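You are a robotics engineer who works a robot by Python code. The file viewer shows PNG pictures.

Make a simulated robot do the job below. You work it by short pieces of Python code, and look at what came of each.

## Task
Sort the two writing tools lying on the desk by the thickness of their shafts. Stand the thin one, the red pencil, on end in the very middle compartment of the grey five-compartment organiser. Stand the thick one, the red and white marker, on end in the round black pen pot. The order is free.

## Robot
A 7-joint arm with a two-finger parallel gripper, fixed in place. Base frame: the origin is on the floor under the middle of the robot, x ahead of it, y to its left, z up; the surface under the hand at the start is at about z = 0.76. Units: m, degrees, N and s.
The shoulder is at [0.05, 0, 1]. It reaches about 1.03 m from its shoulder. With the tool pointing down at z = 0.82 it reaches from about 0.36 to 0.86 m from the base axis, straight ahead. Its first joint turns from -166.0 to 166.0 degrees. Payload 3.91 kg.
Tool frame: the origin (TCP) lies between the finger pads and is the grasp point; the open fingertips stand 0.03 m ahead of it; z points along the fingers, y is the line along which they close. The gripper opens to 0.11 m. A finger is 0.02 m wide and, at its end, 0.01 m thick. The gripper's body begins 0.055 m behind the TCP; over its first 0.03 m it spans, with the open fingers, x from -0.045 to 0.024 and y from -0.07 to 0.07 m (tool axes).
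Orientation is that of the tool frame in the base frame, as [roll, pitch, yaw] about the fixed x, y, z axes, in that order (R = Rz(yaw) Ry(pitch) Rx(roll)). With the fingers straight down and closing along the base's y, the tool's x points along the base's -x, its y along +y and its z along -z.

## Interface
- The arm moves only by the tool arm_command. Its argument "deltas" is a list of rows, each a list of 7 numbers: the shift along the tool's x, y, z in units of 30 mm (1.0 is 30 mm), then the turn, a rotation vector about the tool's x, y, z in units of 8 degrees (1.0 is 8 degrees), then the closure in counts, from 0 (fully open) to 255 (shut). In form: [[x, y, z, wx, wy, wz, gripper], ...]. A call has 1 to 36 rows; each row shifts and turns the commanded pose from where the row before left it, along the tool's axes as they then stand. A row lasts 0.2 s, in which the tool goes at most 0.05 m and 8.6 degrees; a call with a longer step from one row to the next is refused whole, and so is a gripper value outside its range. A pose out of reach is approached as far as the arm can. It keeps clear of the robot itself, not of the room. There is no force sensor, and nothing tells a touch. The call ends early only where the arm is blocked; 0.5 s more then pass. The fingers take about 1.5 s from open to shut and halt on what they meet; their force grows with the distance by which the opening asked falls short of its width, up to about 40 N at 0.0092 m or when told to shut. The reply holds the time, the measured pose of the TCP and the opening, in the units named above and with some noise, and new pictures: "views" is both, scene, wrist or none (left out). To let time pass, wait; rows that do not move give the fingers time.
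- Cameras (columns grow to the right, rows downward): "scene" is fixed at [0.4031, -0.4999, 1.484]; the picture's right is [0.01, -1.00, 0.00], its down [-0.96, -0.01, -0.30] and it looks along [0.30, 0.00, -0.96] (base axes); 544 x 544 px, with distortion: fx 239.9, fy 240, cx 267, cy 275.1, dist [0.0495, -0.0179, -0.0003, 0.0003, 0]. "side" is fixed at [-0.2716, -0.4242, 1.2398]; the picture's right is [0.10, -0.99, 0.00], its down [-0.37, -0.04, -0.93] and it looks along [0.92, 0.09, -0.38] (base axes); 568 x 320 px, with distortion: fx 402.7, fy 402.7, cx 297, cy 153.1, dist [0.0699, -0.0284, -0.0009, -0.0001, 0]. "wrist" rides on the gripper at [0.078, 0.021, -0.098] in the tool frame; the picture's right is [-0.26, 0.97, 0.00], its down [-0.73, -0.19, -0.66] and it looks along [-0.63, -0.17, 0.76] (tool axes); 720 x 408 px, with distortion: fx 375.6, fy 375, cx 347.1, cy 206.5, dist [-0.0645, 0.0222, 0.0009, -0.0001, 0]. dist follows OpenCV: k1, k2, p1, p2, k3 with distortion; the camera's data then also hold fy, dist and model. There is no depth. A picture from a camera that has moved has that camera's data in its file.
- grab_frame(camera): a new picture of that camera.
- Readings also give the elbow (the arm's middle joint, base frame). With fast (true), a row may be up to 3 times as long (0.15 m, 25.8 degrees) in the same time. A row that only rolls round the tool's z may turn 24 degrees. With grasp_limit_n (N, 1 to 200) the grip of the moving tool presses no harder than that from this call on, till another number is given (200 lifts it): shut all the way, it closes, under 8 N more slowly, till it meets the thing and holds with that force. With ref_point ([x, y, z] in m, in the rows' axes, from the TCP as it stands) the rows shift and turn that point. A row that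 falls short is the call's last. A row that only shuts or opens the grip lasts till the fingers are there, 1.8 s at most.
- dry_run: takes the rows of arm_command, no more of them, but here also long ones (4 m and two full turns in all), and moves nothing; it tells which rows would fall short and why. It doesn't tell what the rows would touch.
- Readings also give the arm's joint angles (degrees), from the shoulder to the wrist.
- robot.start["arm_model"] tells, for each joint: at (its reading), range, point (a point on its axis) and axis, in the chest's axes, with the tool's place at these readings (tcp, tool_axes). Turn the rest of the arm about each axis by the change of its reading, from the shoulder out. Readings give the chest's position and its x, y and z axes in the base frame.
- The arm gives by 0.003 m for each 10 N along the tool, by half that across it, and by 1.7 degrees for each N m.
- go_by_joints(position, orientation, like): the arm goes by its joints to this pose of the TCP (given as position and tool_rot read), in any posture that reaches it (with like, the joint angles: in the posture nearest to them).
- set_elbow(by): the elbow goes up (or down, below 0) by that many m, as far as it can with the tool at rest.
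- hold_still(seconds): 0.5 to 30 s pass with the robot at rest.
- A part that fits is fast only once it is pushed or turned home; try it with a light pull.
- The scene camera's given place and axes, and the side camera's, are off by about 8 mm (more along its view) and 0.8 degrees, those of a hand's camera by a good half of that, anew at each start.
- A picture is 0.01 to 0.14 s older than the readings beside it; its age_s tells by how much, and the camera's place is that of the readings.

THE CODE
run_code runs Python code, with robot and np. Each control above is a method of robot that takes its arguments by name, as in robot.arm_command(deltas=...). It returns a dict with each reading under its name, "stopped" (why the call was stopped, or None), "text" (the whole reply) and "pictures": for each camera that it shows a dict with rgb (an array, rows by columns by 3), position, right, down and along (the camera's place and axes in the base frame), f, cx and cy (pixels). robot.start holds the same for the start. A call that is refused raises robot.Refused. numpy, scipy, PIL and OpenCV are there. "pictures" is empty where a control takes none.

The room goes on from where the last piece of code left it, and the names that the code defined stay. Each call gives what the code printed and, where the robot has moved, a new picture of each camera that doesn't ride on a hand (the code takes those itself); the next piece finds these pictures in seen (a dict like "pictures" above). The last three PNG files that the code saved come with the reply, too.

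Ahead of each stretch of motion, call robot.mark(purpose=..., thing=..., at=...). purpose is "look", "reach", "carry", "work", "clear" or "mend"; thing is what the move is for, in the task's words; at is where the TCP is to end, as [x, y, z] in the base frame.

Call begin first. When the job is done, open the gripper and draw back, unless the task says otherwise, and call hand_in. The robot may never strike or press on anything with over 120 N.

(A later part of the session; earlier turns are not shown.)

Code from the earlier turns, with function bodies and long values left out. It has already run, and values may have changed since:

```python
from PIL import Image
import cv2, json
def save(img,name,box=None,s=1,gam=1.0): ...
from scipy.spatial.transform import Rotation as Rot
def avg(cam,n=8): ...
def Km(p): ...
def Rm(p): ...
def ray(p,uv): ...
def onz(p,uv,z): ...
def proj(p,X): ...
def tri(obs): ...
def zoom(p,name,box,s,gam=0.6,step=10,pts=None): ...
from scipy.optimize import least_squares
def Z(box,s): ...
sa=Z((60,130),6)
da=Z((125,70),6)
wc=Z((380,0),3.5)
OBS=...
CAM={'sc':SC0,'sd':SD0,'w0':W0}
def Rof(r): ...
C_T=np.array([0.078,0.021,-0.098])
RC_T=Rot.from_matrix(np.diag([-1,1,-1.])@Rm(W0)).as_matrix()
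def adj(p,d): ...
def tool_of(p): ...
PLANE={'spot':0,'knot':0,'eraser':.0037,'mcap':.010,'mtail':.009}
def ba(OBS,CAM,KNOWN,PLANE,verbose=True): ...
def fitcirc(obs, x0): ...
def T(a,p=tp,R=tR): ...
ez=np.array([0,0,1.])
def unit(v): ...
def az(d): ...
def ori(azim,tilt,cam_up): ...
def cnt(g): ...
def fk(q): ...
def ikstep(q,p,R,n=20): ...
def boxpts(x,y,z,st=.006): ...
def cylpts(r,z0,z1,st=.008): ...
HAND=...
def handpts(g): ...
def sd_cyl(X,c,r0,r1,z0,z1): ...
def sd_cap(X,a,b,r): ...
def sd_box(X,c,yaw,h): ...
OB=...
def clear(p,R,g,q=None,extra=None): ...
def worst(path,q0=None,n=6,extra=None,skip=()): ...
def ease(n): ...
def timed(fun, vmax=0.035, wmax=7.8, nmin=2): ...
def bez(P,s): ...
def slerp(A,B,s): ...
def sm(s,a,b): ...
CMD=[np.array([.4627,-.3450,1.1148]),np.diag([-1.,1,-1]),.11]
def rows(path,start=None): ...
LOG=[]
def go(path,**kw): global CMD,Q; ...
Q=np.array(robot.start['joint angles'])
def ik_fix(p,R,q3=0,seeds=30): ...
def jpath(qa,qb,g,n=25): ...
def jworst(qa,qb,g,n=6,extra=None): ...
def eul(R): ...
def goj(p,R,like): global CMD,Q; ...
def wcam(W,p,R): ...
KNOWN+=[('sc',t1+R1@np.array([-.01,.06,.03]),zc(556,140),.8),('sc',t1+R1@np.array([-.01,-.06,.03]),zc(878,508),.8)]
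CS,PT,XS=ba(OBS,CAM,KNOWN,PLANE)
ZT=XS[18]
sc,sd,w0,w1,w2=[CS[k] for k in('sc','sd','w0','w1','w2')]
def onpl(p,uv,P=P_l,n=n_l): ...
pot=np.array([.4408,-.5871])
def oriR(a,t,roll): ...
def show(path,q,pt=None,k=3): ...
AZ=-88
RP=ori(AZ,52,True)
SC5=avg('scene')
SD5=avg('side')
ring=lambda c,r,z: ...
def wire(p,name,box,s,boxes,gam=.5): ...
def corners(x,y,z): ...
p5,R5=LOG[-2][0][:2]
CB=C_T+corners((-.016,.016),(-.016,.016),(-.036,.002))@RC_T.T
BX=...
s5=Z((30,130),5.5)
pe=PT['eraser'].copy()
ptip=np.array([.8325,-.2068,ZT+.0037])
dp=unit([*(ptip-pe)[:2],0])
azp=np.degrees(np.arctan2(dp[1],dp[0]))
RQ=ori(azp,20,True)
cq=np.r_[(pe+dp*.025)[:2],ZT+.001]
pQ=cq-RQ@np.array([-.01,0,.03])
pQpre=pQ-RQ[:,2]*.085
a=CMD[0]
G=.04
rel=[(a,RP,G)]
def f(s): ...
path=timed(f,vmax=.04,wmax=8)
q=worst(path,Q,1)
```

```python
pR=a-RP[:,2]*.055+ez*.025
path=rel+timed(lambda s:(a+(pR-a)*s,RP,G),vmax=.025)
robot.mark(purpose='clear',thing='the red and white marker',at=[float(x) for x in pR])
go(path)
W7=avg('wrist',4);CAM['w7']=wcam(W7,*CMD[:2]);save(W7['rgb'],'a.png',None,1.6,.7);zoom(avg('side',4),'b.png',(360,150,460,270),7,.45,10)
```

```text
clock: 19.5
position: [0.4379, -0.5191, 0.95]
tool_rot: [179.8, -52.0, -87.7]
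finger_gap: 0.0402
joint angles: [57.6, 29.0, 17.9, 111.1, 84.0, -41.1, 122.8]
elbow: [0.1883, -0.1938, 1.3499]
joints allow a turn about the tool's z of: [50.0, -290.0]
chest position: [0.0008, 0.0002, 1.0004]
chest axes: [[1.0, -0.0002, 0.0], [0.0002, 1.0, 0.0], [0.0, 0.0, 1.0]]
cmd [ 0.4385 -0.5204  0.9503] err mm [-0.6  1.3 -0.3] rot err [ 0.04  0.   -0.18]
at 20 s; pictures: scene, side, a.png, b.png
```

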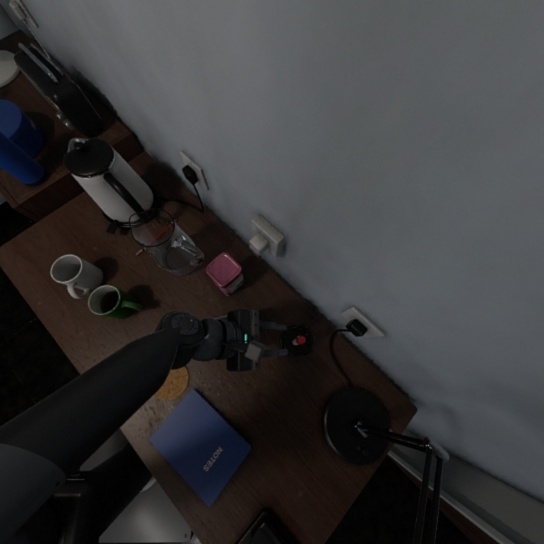

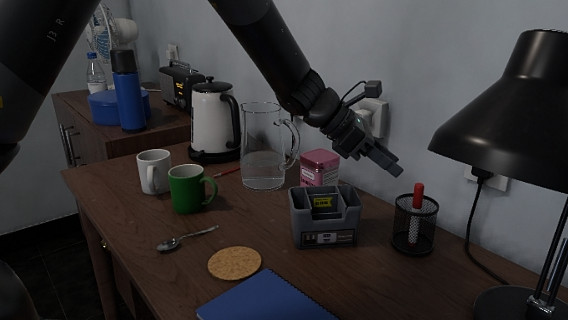

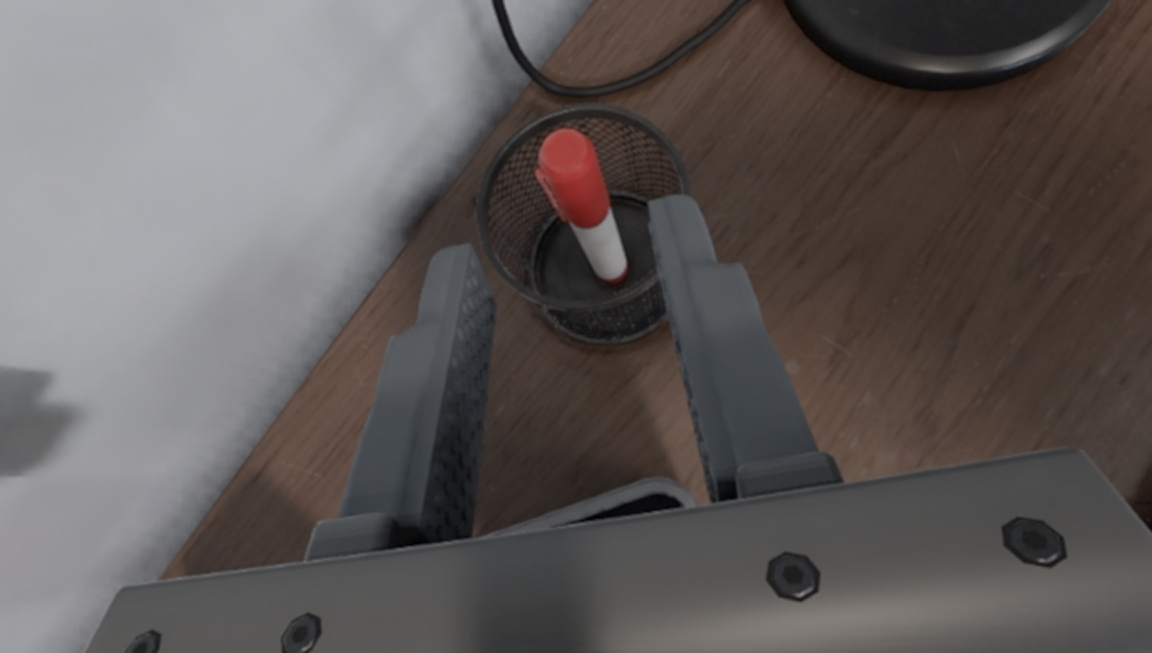

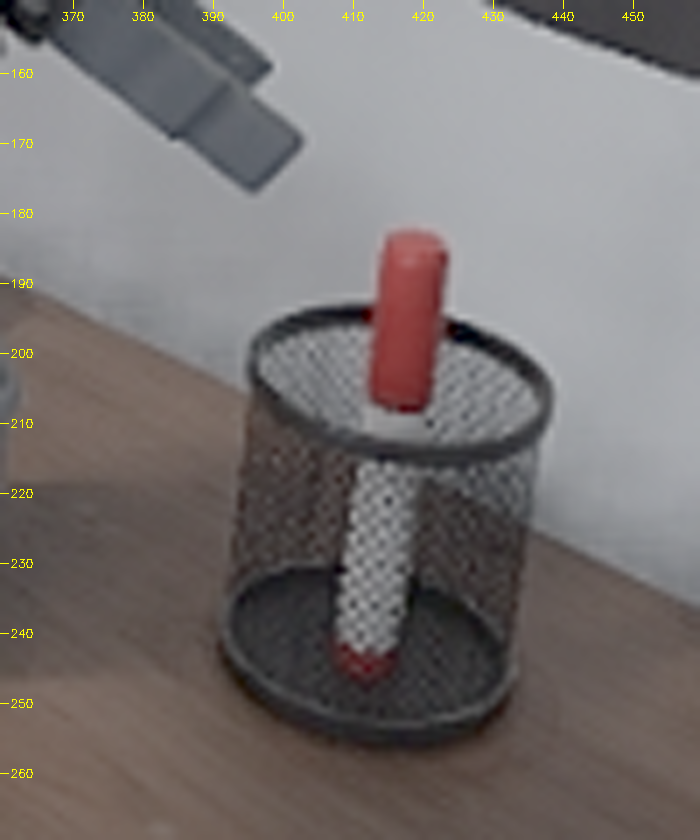

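```python
ah=np.cross(ez,dp)
pQpre=pQ-RQ[:,2]*.08+ah*.014-dp*.004
a=CMD[0]
def f(s):
    p=bez([a,[.47,-.40,1.0],[.55,-.09,1.04],pQpre-RQ[:,2]*.09,pQpre],s)
    return p,ori(AZ+(azp-AZ)*sm(s,.02,.9),52-32*sm(s,.02,.9),True),G
path=timed(f,vmax=.04,wmax=8)
print(len(path));q=worst(path,Q,6);worst(timed(lambda s:(bez([pQpre,pQ-RQ[:,2]*.025+ah*.01,pQ],s),RQ,G),vmax=.01),q,5)
t=robot.dry_run(deltas=rows(path))['text'];print(t)
if t.startswith('every') and min(min(clear(*x).values()) for x in path)>.03:
    robot.mark(purpose='reach',thing='the red pencil',at=[float(x) for x in pQ])
    go(path)
    W8=avg('wrist',8);CAM['w8']=wcam(W8,*CMD[:2]);w8=adj(CAM['w8'],XS[12:18]);zoom(W8,'a.png',(0,0,720,408),2,.7,40,proj(w8,[pe,pe+dp*.025,pe+dp*.05,pe+dp*.075]))
```

```text
18
[(('cam', 'jug'), 0.04, 17), (('fing', 'jug'), 0.048, 10), (('fing', 'kswitch'), 0.049, 17), (('fing', 'mk'), 0.058, 0), (('conn', 'white'), 0.059, 17), (('body', 'jug'), 0.06, 17)]
q end [ 32.  46.  42.  95. 119. -48.  81.]
[(('fing', 'desk'), 0.001, 10), (('cam', 'jug'), 0.021, 10), (('body', 'jug'), 0.024, 10), (('fing', 'jug'), 0.032, 10), (('cam', 'khandle'), 0.039, 8)]
q end [ 31.  53.  37.  92. 113. -43.  83.]
every row is in reach
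clock: 23.5
position: [0.71, -0.08, 0.8685]
tool_rot: [179.8, -20.2, -41.5]
finger_gap: 0.0402
joint angles: [32.0, 45.5, 41.8, 95.3, 118.7, -47.7, 81.2]
elbow: [0.3344, -0.1457, 1.2718]
joints allow a turn about the tool's z of: [120.0, -260.0]
chest position: [0.0009, 0.0002, 1.0004]
chest axes: [[1.0, -0.0002, -0.0001], [0.0002, 1.0, 0.0], [0.0001, 0.0, 1.0]]
cmd [ 0.7098 -0.0794  0.8677] err mm [ 0.2 -0.6  0.8] rot err [-0.19  0.2  -0.03]
at 24 s; pictures: scene, side, a.png
```

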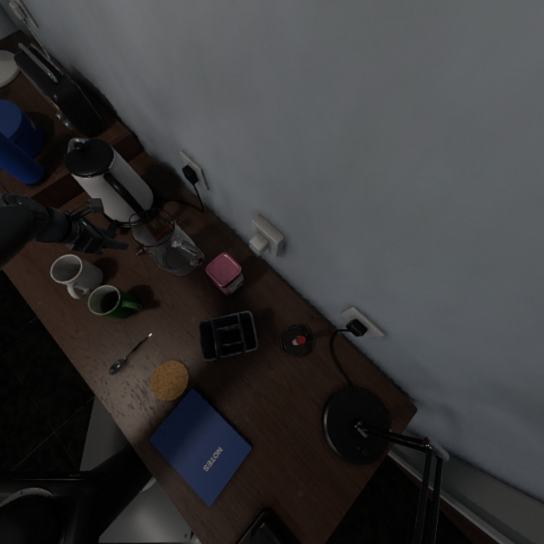

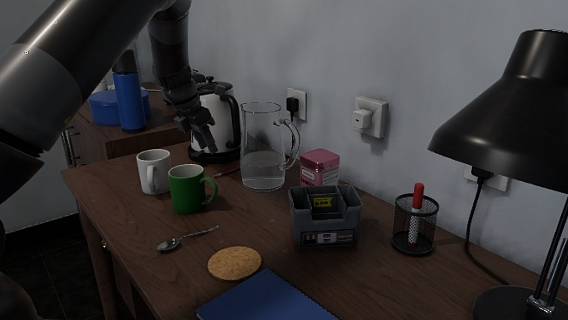

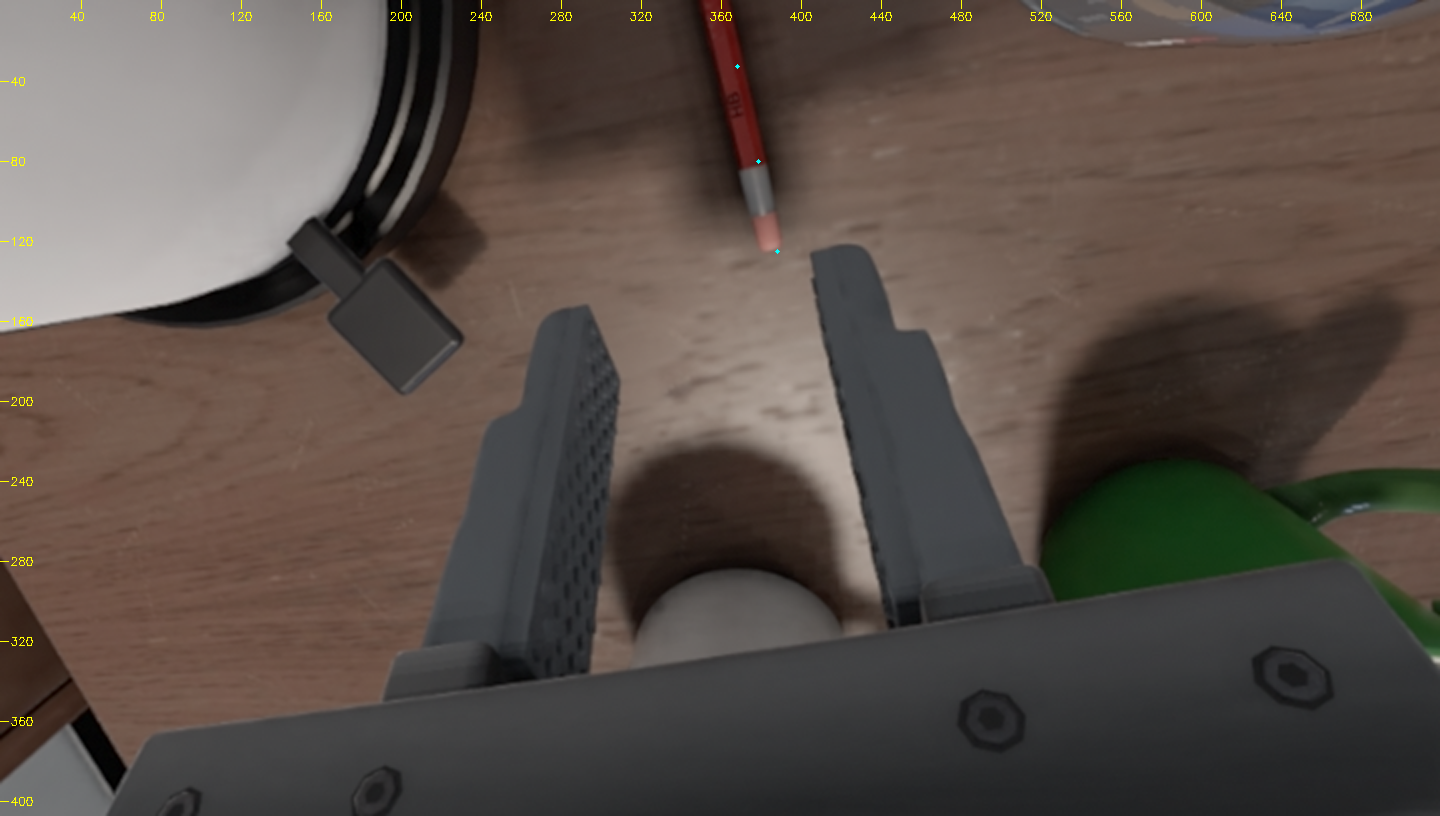

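```python
zoom(W8,'a.png',(320,0,440,140),7,.6,10)
OBS['eraser']['w8']=(384.3,123.2)
CAMb={k:CAM[k] for k in('sc','sd','w0','w1','w2','w8')}
CS,PT,XS=ba(OBS,CAMb,KNOWN,PLANE);ZT=XS[18];sc,sd,w0,w8=[CS[k] for k in('sc','sd','w0','w8')]
from scipy.ndimage import gaussian_filter,map_coordinates
def hp(p,s1=1,s2=5):
    g=np.log(p['rgb'].mean(2)+5);return gaussian_filter(g,s1)-gaussian_filter(g,s2)
def desk_match(pa,pb,uvs,zs,half=.012):
    # for desk patches seen in pa at uvs: best plane height and leftover shift
    A,B=hp(pa),hp(pb);g=np.linspace(-half,half,41);G=np.stack(np.meshgrid(g,g),-1).reshape(-1,2);out=[]
    for uv in uvs:
        X0=onz(pa,uv,ZT);P=np.c_[X0[:2]+G,np.full(len(G),ZT)];ua=proj(pa,P);a=map_coordinates(A,ua[:,::-1].T,order=1)
        ub=proj(pb,P);best=(-1,0,0)
        for dx in np.arange(-9,9.1,1):
            for dy in np.arange(-9,9.1,1):
                c=np.corrcoef(a,map_coordinates(B,(ub+[dx,dy])[:,::-1].T,order=1))[0,1]
                if c>best[0]:best=(c,dx,dy)
        from scipy.optimize import minimize
        s=minimize(lambda d:-np.corrcoef(a,map_coordinates(B,(ub+d)[:,::-1].T,order=1))[0,1],best[1:],method='Nelder-Mead',options=dict(initial_simplex=np.array(best[1:])+np.array([[0,0],[.5,0],[0,.5]]),xatol=.02))
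        u2=proj(pb,X0)[0]+s.x;X,r=tri([(pa,uv),(pb,u2)]);out.append((uv,u2,-s.fun,X));print(uv,u2.round(1),round(-s.fun,2),s.x.round(1),X.round(4),r)
    return out
w5,w6,w7=[adj(CAM[k],XS[12:18]) for k in('w5','w6','w7')]
print('\n6-5');m65=desk_match(w6,w5,[(500,200),(530,280),(560,120),(620,200),(660,100),(520,60),(220,250),(180,300)],None)
print('6-7');m67=desk_match(w6,w7,[(500,200),(530,280),(560,120),(620,200),(660,100),(520,60),(220,250),(180,300)],None)
```

```text
sc [ 1.2 -1.9  8.9] [0.96 0.75 0.26]
sd [-0.1  0.9 -0.5] [ 0.15  0.11 -0.31]
w [-3.5 -5.6  7.4] [-0.29  0.33 -0.08]
table 0.7596 0.0012 cost 25.634917760046203
jBL [ 0.4924 -0.3646  0.8532] [1.2 0.9 1.9] {'sc': [0.3, 0.0], 'sd': [0.1, -0.1], 'w0': [0.3, -0.2]}
jBR [ 0.5073 -0.4312  0.8526] [1.3 1.  1.9] {'sc': [-0.2, -0.2], 'sd': [0.5, -0.1], 'w0': [0.2, -0.3]}
dBL [ 0.4684 -0.3742  0.8497] [1.1 0.8 1.8] {'sc': [-0.1, -0.3], 'sd': [-0.0, 0.0], 'w0': [-0.2, -0.2]}
dBR [ 0.4812 -0.4336  0.8478] [1.2 1.1 1.8] {'sc': [0.1, -0.4], 'sd': [-0.8, 0.1], 'w0': [-0.8, 0.0]}
dFR [ 0.4411 -0.4427  0.8266] [1.2 1.  1.8] {'sc': [0.5, -0.8], 'sd': [-0.2, -0.2], 'w0': [-0.0, -0.8]}
mcap [ 0.3061 -0.4496  0.7688] [1.  1.1 1.3] {'sc': [0.0, -0.1], 'sd': [-0.1, -0.1], 'w1': [-0.1, 0.0]}
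mtail [ 0.4024 -0.5454  0.7687] [1.6 1.5 1.5] {'sc': [0.4, -0.0], 'sd': [-0.2, 0.1]}
potrim [ 0.4397 -0.586   0.8562] [1.2 1.4 1.3] {'sc': [0.5, 0.7], 'sd': [-0.5, -0.5], 'w0': [0.5, 0.6], 'w1': [-0.9, -0.3]}
tin [ 0.6206 -0.3891  0.874 ] [2.6 1.1 2.9] {'sc': [-0.9, 0.6], 'sd': [0.0, 0.7], 'w0': [-0.4, 2.1]}
eraser [ 0.7079 -0.0943  0.7628] [1.2 1.  1.5] {'sc': [-0.0, 0.2], 'sd': [0.1, -0.4], 'w0': [0.2, 0.3], 'w8': [0.1, 0.1]}
knob [ 0.8962 -0.0447  0.9963] [5.2 3.2 3.1] {'sc': [-0.0, -0.0], 'sd': [0.0, 0.0]}
spot [ 0.5037 -0.2907  0.7598] [1.4 1.1 1.5] {'sd': [0.2, 0.2], 'w0': [0.3, 0.0]}
knot [ 0.5111 -0.6421  0.7596] [1.6 1.9 1.6] {'sc': [0.1, 0.3], 'w0': [0.2, 0.2]}
jFR [ 0.4148 -0.4526  0.8541] [1.4 1.  1.2] {'sc': [-0.0, 0.2], 'sd': [0.6, 0.4], 'w1': [0.6, 0.1]}
jFL [ 0.4013 -0.3845  0.8542] [1.4 0.8 1.1] {'sc': [-0.2, -0.0], 'sd': [0.3, 0.2], 'w1': [0.1, 0.1]}
logo [ 0.3693 -0.5111  0.7769] [1.3 1.3 1.5] {'w1': [0.5, -0.1], 'sc': [-0.0, 0.4], 'sd': [0.3, 0.0]}
lab1 [ 0.3948 -0.3658  0.8054] [4.6 1.  2.6] {'w1': [0.1, 0.1], 'sd': [0.1, 0.3]}
lab2 [ 0.4227 -0.4712  0.7679] [2.5 1.6 1.6] {'w1': [-0.3, 0.1], 'sd': [-0.4, -1.1], 'w2': [-0.3, -0.4]}
mcap2 [ 0.2383 -0.4859  0.7692] [1.1 1.3 1.2] {'sc': [-0.3, -1.0], 'sd': [0.0, 0.5], 'w2': [-0.1, 0.1]}
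mtail2 [ 0.3379 -0.5769  0.7685] [1.5 1.5 1.5] {'sc': [0.0, 0.1], 'sd': [-0.0, -0.1]}
lab3 [ 0.4197 -0.4707  0.8042] [2.3 1.4 1.3] {'w2': [0.1, 0.0], 'sd': [0.1, 0.1]}
w0 [-0.1 -0.7]; w0 [0.7 0.9]; w0 [ 0.  -0.3]; w0 [-0.7 -0.1]; sd [ 0.1 -0.5]; sd [-0.4 -0.2]; sc [ 0.1 -0.2]; sc [-0.2  0.3]; 
6-5
(500, 200) [476.  223.1] 0.93 [0.2 0.4] [ 0.3669 -0.5801  0.7612] [0.0002, 0.0002]
(530, 280) [495.7 277.6] 0.62 [0.5 0.5] [ 0.3575 -0.5281  0.7543] [0.0002, 0.0002]
(560, 120) [517.8 167.6] 0.92 [0.4 0.1] [ 0.3186 -0.6265  0.7586] [0.0001, 0.0001]
(620, 200) [556.7 223.9] 0.8 [0.7 0.5] [ 0.2956 -0.5688  0.7576] [0.0003, 0.0003]
(660, 100) [585.5 154.9] 0.88 [0.7 0.1] [ 0.2564 -0.6282  0.7578] [0.0002, 0.0002]
(520, 60) [490.8 124.9] 0.86 [-0.4  0.8] [ 0.3356 -0.6714  0.7639] [0.0, 0.0]
(220, 250) [279.9 258.5] 0.22 [0.7 2.2] [ 0.5597 -0.5742  0.7654] [0.001, 0.001]
(180, 300) [249.3 293.4] 0.54 [-1.1  1.4] [ 0.6019 -0.5433  0.7535] [0.0007, 0.0007]
6-7
(500, 200) [484.2 148.5] 0.71 [ 11.2 -13.6] [ 0.3736 -0.5724  0.8167] [0.0057, 0.0057]
(530, 280) [495.3 222.9] 0.51 [-0.5 -0.2] [ 0.3594 -0.5287  0.7616] [0.0001, 0.0001]
(560, 120) [519.8  98.8] 0.95 [-0.7 -0.7] [ 0.322  -0.624   0.7666] [0.0001, 0.0001]
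(620, 200) [565.2 160.3] 0.91 [-0.7 -0.4] [ 0.2986 -0.5685  0.7632] [0.0, 0.0]
(660, 100) [597.6  82.8] 0.92 [-0.5 -0.6] [ 0.2599 -0.6267  0.7632] [0.0002, 0.0002]
(520, 60) [489.   52.3] 0.94 [-1.  -0.4] [ 0.3377 -0.6682  0.77  ] [0.0001, 0.0001]
(220, 250) [243.7 199.5] 0.36 [-6.  -6.5] [ 0.5546 -0.5751  0.7804] [0.0036, 0.0036]
(180, 300) [215.4 246.5] 0.95 [-1.4 -0.2] [ 0.5999 -0.5443  0.7571] [0.0006, 0.0006]
at 24 s; pictures: a.png
```

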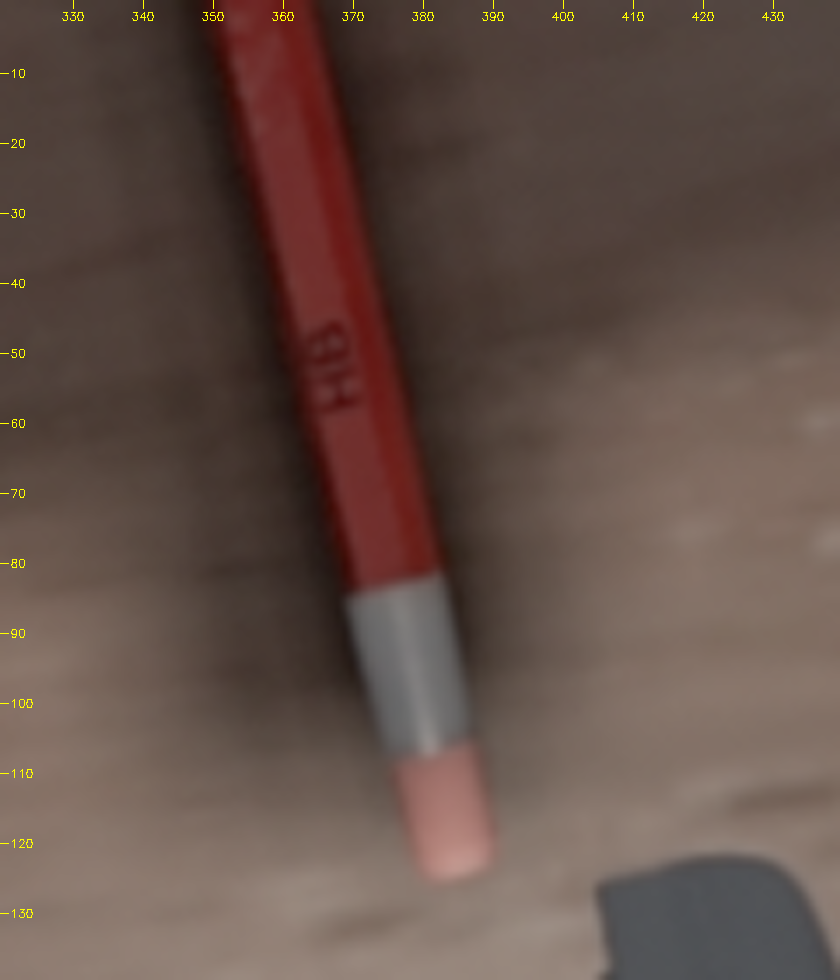

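```python
z8=Z((320,0),7);zz=ZT+.0036
A,B,E=[onz(w8,z8(*a),zz) for a in[(263,3),(395,585),(458,872)]]
print(A,B,E,np.linalg.norm(B-E),np.degrees(np.arctan2(*(A-E)[[1,0]])),'dia',np.linalg.norm(onz(w8,z8(346,598),zz)-onz(w8,z8(444,574),zz)))
ptip=onz(sc,sa(703,537),zz);print(ptip,np.linalg.norm(ptip-E),np.degrees(np.arctan2(*(ptip-E)[[1,0]])))
pe=E;dp=unit(A-E);azp=np.degrees(np.arctan2(dp[1],dp[0]));ah=np.cross(ez,dp)
RQ=ori(azp,20,True);cq=np.r_[(pe+dp*.026)[:2],ZT+.0005];pQ=cq-RQ@np.array([-.01,0,.03]);pQ2=pQ+ez*.007
a,Ra=CMD[:2]
path=timed(lambda s:(bez([a,pQ-RQ[:,2]*.03+ah*.008,pQ2],s),slerp(Ra,RQ,s),G),vmax=.018)
print(len(path),pQ);worst(path,Q,6)
if min(min(v for k,v in clear(*x).items() if k[1]!='desk') for x in path)>.015:
    robot.mark(purpose='reach',thing='the red pencil',at=[float(x) for x in pQ])
    go(path)
    W9=avg('wrist',8);CAM['w9']=wcam(W9,*CMD[:2]);w9=adj(CAM['w9'],XS[12:18]);zoom(W9,'a.png',(160,0,560,320),3,.7,20,proj(w9,[E,B,A]))
```

```text
[ 0.75694423 -0.13731825  0.76319951] [ 0.72474693 -0.10932042  0.76319951] [ 0.70744949 -0.09414603  0.76319951] 0.0230100752969107 -41.09684373317072 dia 0.007817211777002973
[ 0.83685058 -0.20721307  0.76319951] 0.1718394522514043 -41.146049292765525
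7 [ 0.72639221 -0.11066899  0.79171049]
[(('fing', 'desk'), 0.007, 6), (('body', 'jug'), 0.024, 6), (('cam', 'jug'), 0.024, 6), (('fing', 'jug'), 0.033, 6), (('cam', 'khandle'), 0.037, 5), (('fing', 'kswitch'), 0.04, 2)]
q end [ 31.  53.  38.  92. 114. -43.  82.]
clock: 25.3
position: [0.7269, -0.1102, 0.7993]
tool_rot: [179.8, -20.1, -41.0]
finger_gap: 0.0402
joint angles: [31.0, 52.7, 37.2, 91.8, 114.0, -43.1, 81.5]
elbow: [0.3644, -0.1592, 1.2287]
joints allow a turn about the tool's z of: [120.0, -250.0]
chest position: [0.0009, 0.0002, 1.0004]
chest axes: [[1.0, -0.0002, -0.0001], [0.0002, 1.0, 0.0], [0.0001, 0.0, 1.0]]
cmd [ 0.7264 -0.1107  0.7987] err mm [0.5 0.5 0.6] rot err [-0.17  0.1  -0.09]
at 25 s; pictures: scene, side, a.png
```

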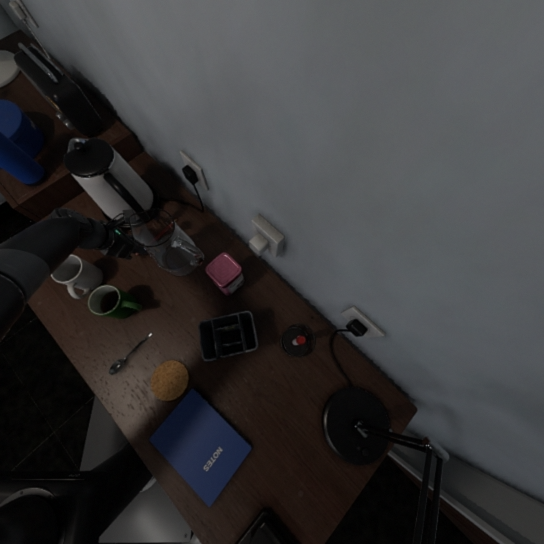

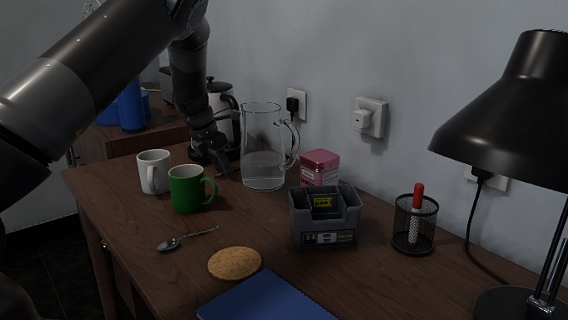

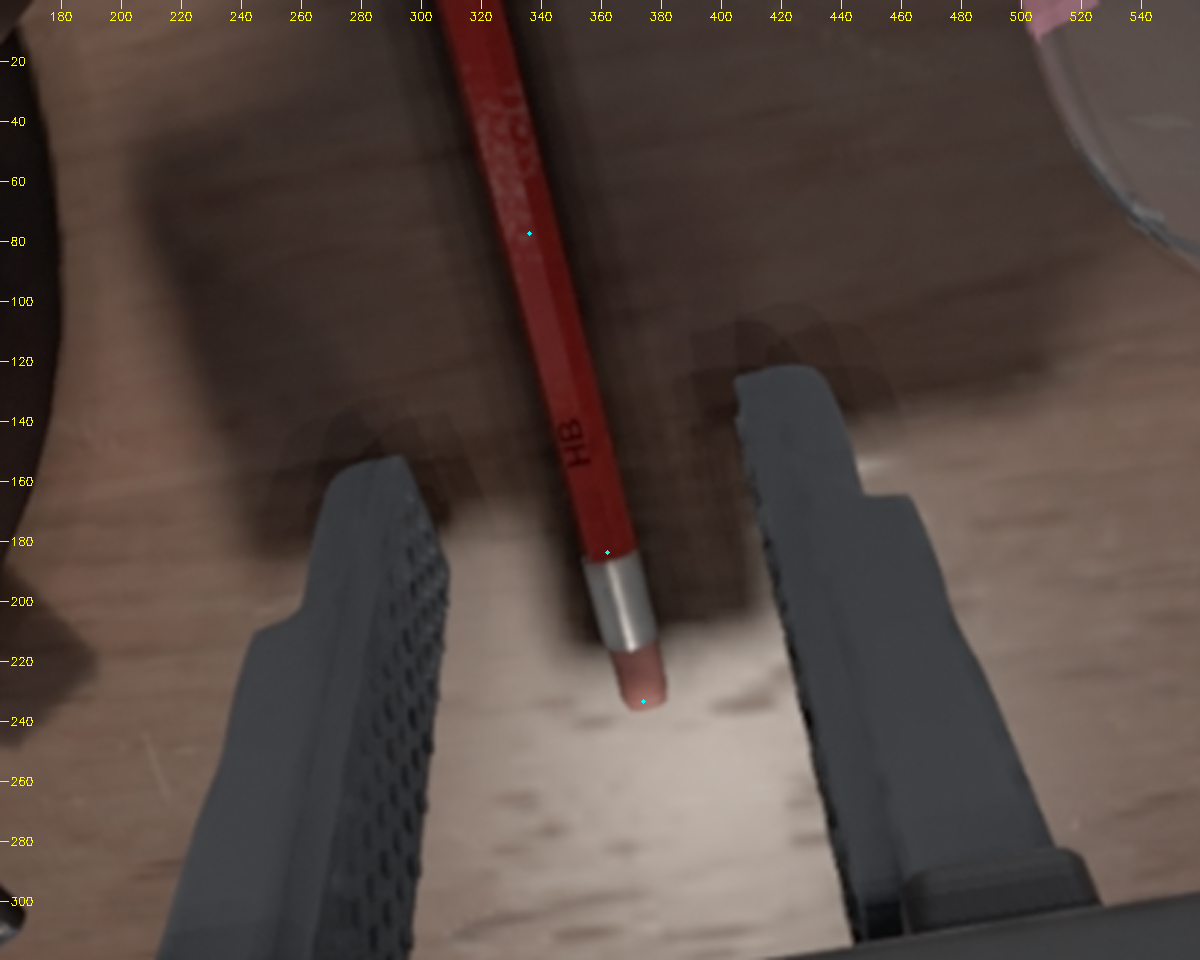

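```python
m98=desk_match(w9,w8,[(210,260),(150,300),(60,300),(540,200),(500,180),(600,220),(660,200),(350,280),(390,285),(560,150),(200,210),(620,260),(680,140),(100,340)],None,half=.009)
good=[m for m in m98 if m[2]>.7]
def fitplane(pa,pb,ms):
    def res(x):
        pb2=adj(pb,np.r_[x[1:4],x[4:7]])
        r=np.concatenate([proj(pb2,onz(pa,m[0],x[0]))[0]-m[1] for m in ms])/.3
        return np.r_[r,x[1:4]/.0003,x[4:7]/np.radians(.1)]
    s=least_squares(res,np.r_[ZT,np.zeros(6)],loss='soft_l1',x_scale=.001);print('desk',s.x[0].round(4),'+-',np.sqrt(np.linalg.inv(s.jac.T@s.jac)[0,0]).round(4),(s.x[1:4]*1e3).round(2),np.degrees(s.x[4:]).round(2),s.fun.round(1));return s.x[0]
z1=fitplane(w9,w8,good)
z2=fitplane(w6,w5,[m for m in m65 if m[2]>.7]);z3=fitplane(w6,w7,[m for m in m67 if m[2]>.8])
print([round((r['position'][2]-c[0][2])*1e3,1) for c,r in LOG])
```

```text
(210, 260) [255.2 159.9] 0.67 [-1.1  5.9] [ 0.7605 -0.0261  0.7494] [0.0004, 0.0004]
(150, 300) [183.  184.7] 0.74 [-22.6  -7.7] [0.7812 0.0059 0.765 ] [0.0072, 0.0072]
(60, 300) [130.9 196.4] 0.55 [-0.4 -0.1] [0.8165 0.0416 0.7595] [0.0001, 0.0001]
(540, 200) [509.1  94.7] 0.97 [-0.6 -0.5] [ 0.6616 -0.1465  0.7609] [0.0001, 0.0001]
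(500, 180) [478.6  78.8] 0.48 [-0.3 -0.7] [ 0.6806 -0.1431  0.7611] [0.0, 0.0]
(600, 220) [555.7 110.6] 0.98 [-0.3 -0.4] [ 0.6349 -0.1551  0.7604] [0.0, 0.0]
(660, 200) [599.8  93.2] 0.98 [-0.3 -0.4] [ 0.6224 -0.1757  0.7604] [0.0, 0.0]
(350, 280) [355.2 172.3] 0.58 [-10.7   5.3] [ 0.7005 -0.0589  0.7496] [0.0032, 0.0032]
(390, 285) [384.8 175.2] 0.25 [-12.3   4.8] [ 0.6846 -0.0697  0.7527] [0.0038, 0.0038]
(560, 150) [522.  54.] 0.96 [-0.6 -0.4] [ 0.6704 -0.166   0.7609] [0.0001, 0.0001]
(200, 210) [250.  110.9] 0.98 [-0.6 -0.2] [ 0.7759 -0.0546  0.7595] [0.0002, 0.0002]
(620, 260) [575.  144.6] 0.88 [ 1.4 -0.1] [ 0.6118 -0.1477  0.759 ] [0.0003, 0.0003]
(680, 140) [611.1  43.5] 0.22 [ 0.  -1.3] [ 0.6371 -0.196   0.7614] [0.0002, 0.0002]
(100, 340) [161.2 231.6] 0.96 [-0.2 -0.3] [0.7882 0.0526 0.7599] [0.0001, 0.0001]
desk 0.7594 +- 0.0008 [0.26 0.09 0.07] [-0.05  0.01 -0.01] [73.3 24.4  0.8  0.4 -0.1  0.1 -0.2  0.1  0.9 -0.1  0.  -0.5 -5.8 -0.8
 -1.2 -0.1  0.9  0.3  0.2 -0.5  0.1 -0.1]
desk 0.7564 +- 0.0026 [ 0.01 -0.07  0.01] [ 0.1  -0.    0.02] [-0.   0.2 -0.1  0.6 -0.3 -0.2 -0.4  0.2  1.9 -2.2  0.  -0.2  0.   1.
 -0.   0.2]
desk 0.7569 +- 0.0016 [0.16 0.13 0.05] [-0.08  0.12  0.02] [-0.   0.7  0.  -0.  -0.5  0.1  0.7 -0.7  0.3  0.2  0.5  0.4  0.2 -0.8
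  1.2  0.2]
[np.float64(-0.6), np.float64(0.2), np.float64(0.5), np.float64(0.7), np.float64(-0.7), np.float64(0.4), np.float64(-0.3), np.float64(0.8), np.float64(0.6)]
at 25 s; pictures: none, as the robot has not moved
```

```python
pQ=pQ-ez*.0003
go([(pQ+ez*.003,RQ,G),(pQ,RQ,G),(pQ,RQ,0.)],grasp_limit_n=25)
W10=avg('wrist',6);CAM['w10']=wcam(W10,*CMD[:2]);w10=adj(CAM['w10'],XS[12:18]);zoom(W10,'a.png',(240,0,480,300),3.5,.6,20,proj(w10,[E,B,A]))
```

```text
clock: 27.7
position: [0.7271, -0.1107, 0.7921]
tool_rot: [-180.0, -20.0, -41.0]
finger_gap: 0.0063
joint angles: [31.4, 53.6, 37.7, 92.0, 112.4, -43.0, 82.6]
elbow: [0.3653, -0.1656, 1.2226]
joints allow a turn about the tool's z of: [120.0, -260.0]
chest position: [0.0008, 0.0002, 1.0004]
chest axes: [[1.0, -0.0002, 0.0], [0.0002, 1.0, 0.0], [0.0, 0.0, 1.0]]
cmd [ 0.7264 -0.1107  0.7914] err mm [ 0.7 -0.   0.7] rot err [ 0.03 -0.   -0.09]
at 28 s; pictures: scene, side, a.png
```

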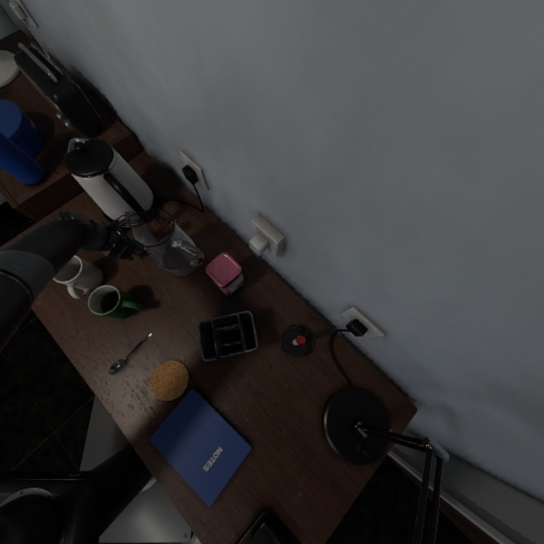

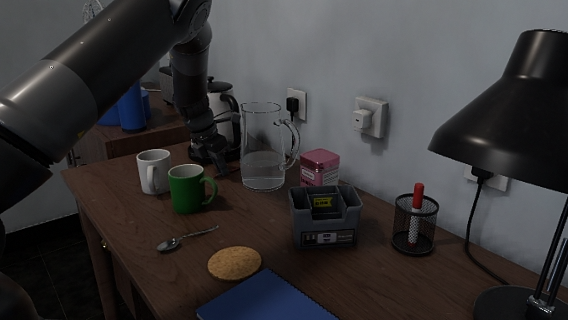

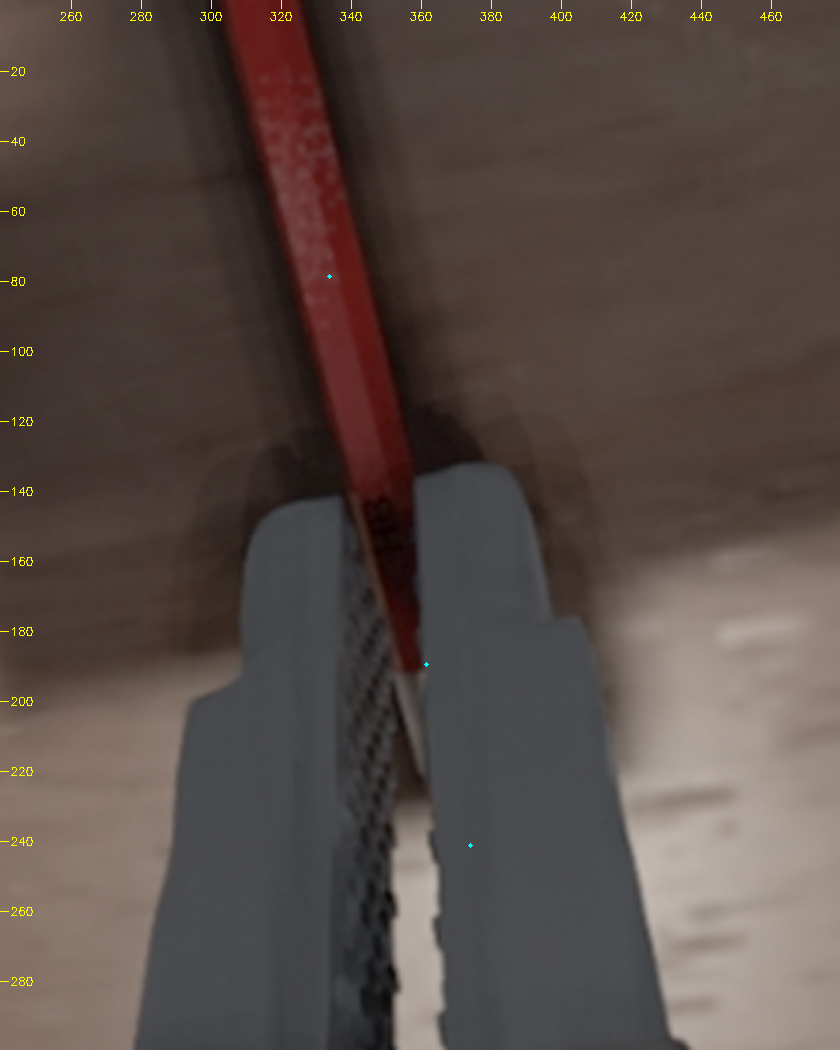

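```python
LP=.175
eT=RQ.T@(pe-pQ);dT=RQ.T@dp;eT[1]=0;tT=eT+dT*LP;heldp=(np.linspace(eT,tT,25),.004);print(eT,dT,tT)
dBL,dBR,dFR=PT['dBL'],PT['dBR'],PT['dFR']
vO=unit([*((dBL-dBR)+(PT['jBL']-PT['jBR'])+(PT['jFL']-PT['jFR']))[:2],0]);uO=np.cross(vO,ez);print('org az',np.degrees(np.arctan2(uO[1],uO[0])))
O0=np.r_[np.mean([PT[k] for k in('jBL','jBR','jFL','jFR')],0)[:2],0]
for k in('jBL','jBR','jFL','jFR','dBL','dBR','dFR'):print(k,((PT[k]-O0)@np.c_[uO,vO,ez]).round(4))
def O(u,v,z):return O0+u*uO+v*vO+z*ez
def align(R,a,b):
    a=R@a;ax=np.cross(a,b);return Rot.from_rotvec(unit(ax)*np.arctan2(np.linalg.norm(ax),a@b)).as_matrix()@R
foot=O(.002,-.011,ZT+.004);cornr=O(.0145,-.025,.849);dF=unit(foot-cornr);print('lean',np.degrees(np.arccos(-dF[2])))
RF=align(ori(-75,62,False),dT,dF);pF=foot-RF@tT
pB=O(.003,-.008,.872)-RF@tT;print(pF,pB,ik_fix(pF,RF,20))
zF=RF[:,2];azF=np.degrees(np.arctan2(zF[1],zF[0]));tF=np.degrees(np.arccos(-zF[2]));rF=Rot.from_matrix(ori(azF,tF,False).T@RF).as_rotvec()[2]*180/np.pi;print(azF,tF,rF)
a=CMD[0];pL=a+ez*.055-dp*.022+ah*.002
lift=timed(lambda s:(bez([a,a+ez*.025-dp*.004,pL],s),RQ,0.),vmax=.018)
qL=worst(lift,Q,6,heldp,skip=[('fing','desk'),('held','desk')])
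def f(s):
    p=bez([pL,pL+ez*.13-dp*.06,[.58,-.06,1.05],[.47,-.26,1.06],pB+[0,.04,.02],pB],s)
    return p,oriR(azp+(azF-azp)*sm(s,.25,.95),20+(tF-20)*sm(s,.1,.7),180+(rF-180)*sm(s,.2,.97)),0.
path=timed(f,vmax=.035,wmax=8.3)
print(len(path));worst(path,qL,9,heldp);show(path,qL,tT,2)
print(robot.dry_run(deltas=rows(lift+path[1::2]+[(pF,RF,0.)]))['text'])
```

```text
[-0.03326914  0.          0.01791252] [ 9.39692621e-01 -9.68100196e-17  3.42020143e-01] [ 1.31177069e-01 -1.69417534e-17  7.77660464e-02]
org az 12.013495542533327
jBL [0.0467 0.0346 0.8532]
jBR [ 0.0474 -0.0336  0.8526]
jFL [-0.0466  0.0341  0.8542]
jFR [-0.0475 -0.0352  0.8541]
dBL [0.0212 0.0303 0.8497]
dBR [ 0.0214 -0.0304  0.8478]
dFR [-0.0197 -0.0311  0.8266]
lean 12.394758142398965
[ 0.47701059 -0.41072188  0.91472671] [ 0.47736427 -0.40757944  1.0231272 ] [array([  48.,   30.,   20.,  124., -116.,   53.,  137.]), array([ 48.,  30.,  20., 124.,  64., -53., -43.])]
-78.15268885196842 60.495841921237655 -8.779130218437366
[(('held', 'khandle'), 0.014, 5), (('cam', 'jug'), 0.019, 3), (('body', 'jug'), 0.024, 0), (('cam', 'khandle'), 0.038, 0), (('j6', 'jug'), 0.043, 0), (('body', 'kswitch'), 0.044, 0)]
q end [ 33.  48.  41.  95. 116. -46.  81.]
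28
[(('held', 'jug'), 0.003, 16), (('held', 'org'), 0.012, 27), (('held', 'khandle'), 0.013, 0), (('cam', 'jug'), 0.025, 0), (('body', 'jug'), 0.048, 0), (('held', 'jugh'), 0.051, 19), (('conn', 'white'), 0.054, 0), (('held', 'white'), 0.056, 2), (('held', 'kettle'), 0.06, 0)]
q end [ 59.  19.  32. 121.  78. -49. -61.]
0 [ 0.707 -0.092  0.857] [ 0.82  -0.19   0.829] [ 33.  47.  42.  96. 117. -46.  81.]
2 [ 0.683 -0.08   0.908] [ 0.796 -0.179  0.88 ] [ 36.  40.  46. 100. 121. -49.  79.]
4 [ 0.643 -0.085  0.963] [ 0.758 -0.183  0.947] [ 41.  30.  49. 107. 123. -47.  80.]
6 [ 0.604 -0.109  0.999] [ 0.736 -0.186  1.004] [ 46.  20.  50. 116. 117. -41.  73.]
8 [ 0.578 -0.134  1.016] [ 0.722 -0.183  1.029] [ 49.  14.  49. 121. 109. -38.  65.]
10 [ 0.558 -0.16   1.027] [ 0.709 -0.182  1.035] [ 51.  11.  48. 125. 101. -38.  57.]
12 [ 0.541 -0.187  1.034] [ 0.693 -0.187  1.025] [ 52.   9.  46. 128.  94. -39.  47.]
14 [ 0.526 -0.213  1.039] [ 0.674 -0.199  1.004] [ 53.   8.  45. 130.  88. -41.  36.]
16 [ 0.513 -0.24   1.042] [ 0.65  -0.22   0.977] [ 54.   8.  43. 130.  83. -44.  22.]
18 [ 0.502 -0.268  1.044] [ 0.619 -0.249  0.947] [ 55.   9.  41. 130.  81. -46.   7.]
20 [ 0.493 -0.296  1.043] [ 0.581 -0.281  0.92 ] [ 55.  10.  39. 129.  81. -48. -11.]
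22 [ 0.485 -0.325  1.042] [ 0.538 -0.317  0.899] [ 56.  12.  37. 127.  81. -49. -29.]
24 [ 0.48  -0.358  1.037] [ 0.493 -0.358  0.885] [ 57.  14.  35. 125.  81. -50. -47.]
26 [ 0.477 -0.397  1.028] [ 0.459 -0.405  0.876] [ 58.  18.  32. 122.  79. -50. -61.]
27 [ 0.477 -0.408  1.023] [ 0.459 -0.415  0.872] [ 59.  19.  32. 121.  78. -49. -61.]
every row is in reach
at 28 s; pictures: scene, side
```

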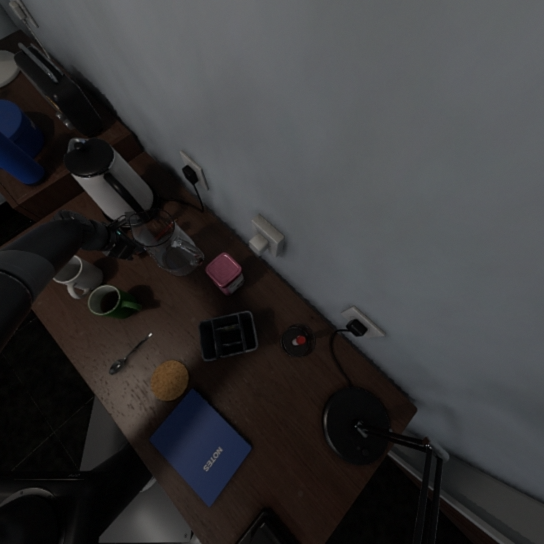

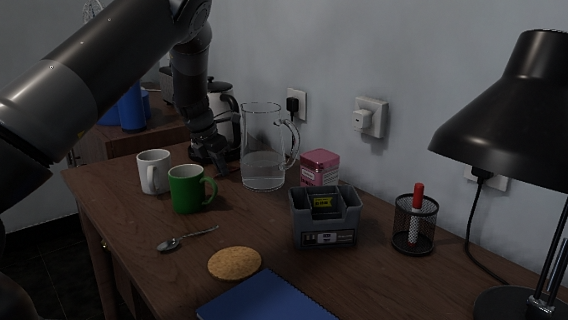

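```python
def f(s):
    p=bez([pL,pL+ez*.13-dp*.06,[.53,-.06,1.06],[.42,-.25,1.07],pB+[-.015,.04,.025],pB],s)
    return p,oriR(azp+(azF-azp)*sm(s,.25,.95),20+(tF-20)*sm(s,.1,.7),180+(rF-180)*sm(s,.22,.97)),0.
path=timed(f,vmax=.035,wmax=8.3)
print(len(path));worst(path,qL,9,heldp);show(path,qL,tT,3)
robot.mark(purpose='carry',thing='the red pencil',at=[float(x) for x in pF])
go(lift)
W11=avg('wrist',6);CAM['w11']=wcam(W11,*CMD[:2]);w11=adj(CAM['w11'],XS[12:18])
zoom(W11,'a.png',(240,0,480,300),3.5,.6,20,proj(w11,[CMD[0]+RQ@(eT+dT*l) for l in(0,.023,.066)]))
SD11=avg('side');zoom(SD11,'b.png',(170,100,300,200),8,.5,10,proj(sd,[CMD[0]+RQ@(eT+dT*l) for l in(0,.1,.175)]))
```

```text
29
[(('held', 'jug'), -0.001, 5), (('held', 'org'), 0.012, 28), (('held', 'khandle'), 0.013, 0), (('cam', 'jug'), 0.025, 0), (('body', 'jug'), 0.048, 0), (('conn', 'white'), 0.054, 0), (('held', 'white'), 0.055, 2), (('held', 'kettle'), 0.06, 0), (('cam', 'khandle'), 0.062, 0)]
q end [ 62.  19.  35. 121.  78. -50. -61.]
0 [ 0.707 -0.092  0.857] [ 0.82  -0.19   0.829] [ 33.  47.  42.  96. 117. -46.  81.]
3 [ 0.66  -0.079  0.933] [ 0.774 -0.178  0.907] [ 39.  36.  48. 104. 123. -48.  79.]
6 [ 0.587 -0.102  0.999] [ 0.712 -0.19   1.001] [ 48.  18.  51. 118. 121. -40.  77.]
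9 [ 0.54  -0.141  1.027] [ 0.684 -0.189  1.043] [ 53.   7.  50. 127. 110. -34.  64.]
12 [ 0.51  -0.179  1.041] [ 0.662 -0.19   1.041] [ 56.   2.  48. 132.  98. -34.  52.]
15 [ 0.489 -0.218  1.047] [ 0.636 -0.206  1.011] [ 58.   1.  46. 134.  88. -37.  36.]
18 [ 0.474 -0.257  1.05 ] [ 0.601 -0.239  0.967] [ 59.   3.  44. 135.  82. -42.  15.]
21 [ 0.466 -0.298  1.049] [ 0.552 -0.284  0.924] [ 61.   6.  42. 132.  81. -45. -11.]
24 [ 0.464 -0.342  1.044] [ 0.495 -0.339  0.895] [ 61.  11.  39. 128.  81. -48. -39.]
27 [ 0.474 -0.398  1.028] [ 0.455 -0.406  0.877] [ 61.  18.  36. 122.  79. -50. -61.]
28 [ 0.477 -0.408  1.023] [ 0.459 -0.415  0.872] [ 62.  19.  35. 121.  78. -50. -61.]
clock: 29.4
position: [0.7097, -0.0949, 0.8462]
tool_rot: [-180.0, -20.0, -41.0]
finger_gap: 0.0063
joint angles: [32.9, 47.5, 40.9, 95.3, 116.6, -45.7, 81.1]
elbow: [0.3402, -0.1553, 1.2623]
joints allow a turn about the tool's z of: [120.0, -260.0]
chest position: [0.0008, 0.0002, 1.0004]
chest axes: [[1.0, -0.0002, 0.0], [0.0002, 1.0, 0.0], [0.0, 0.0, 1.0]]
cmd [ 0.7111 -0.0947  0.8464] err mm [-1.4 -0.2 -0.2] rot err [ 0.03 -0.   -0.09]
at 29 s; pictures: scene, side, a.png, b.png
```

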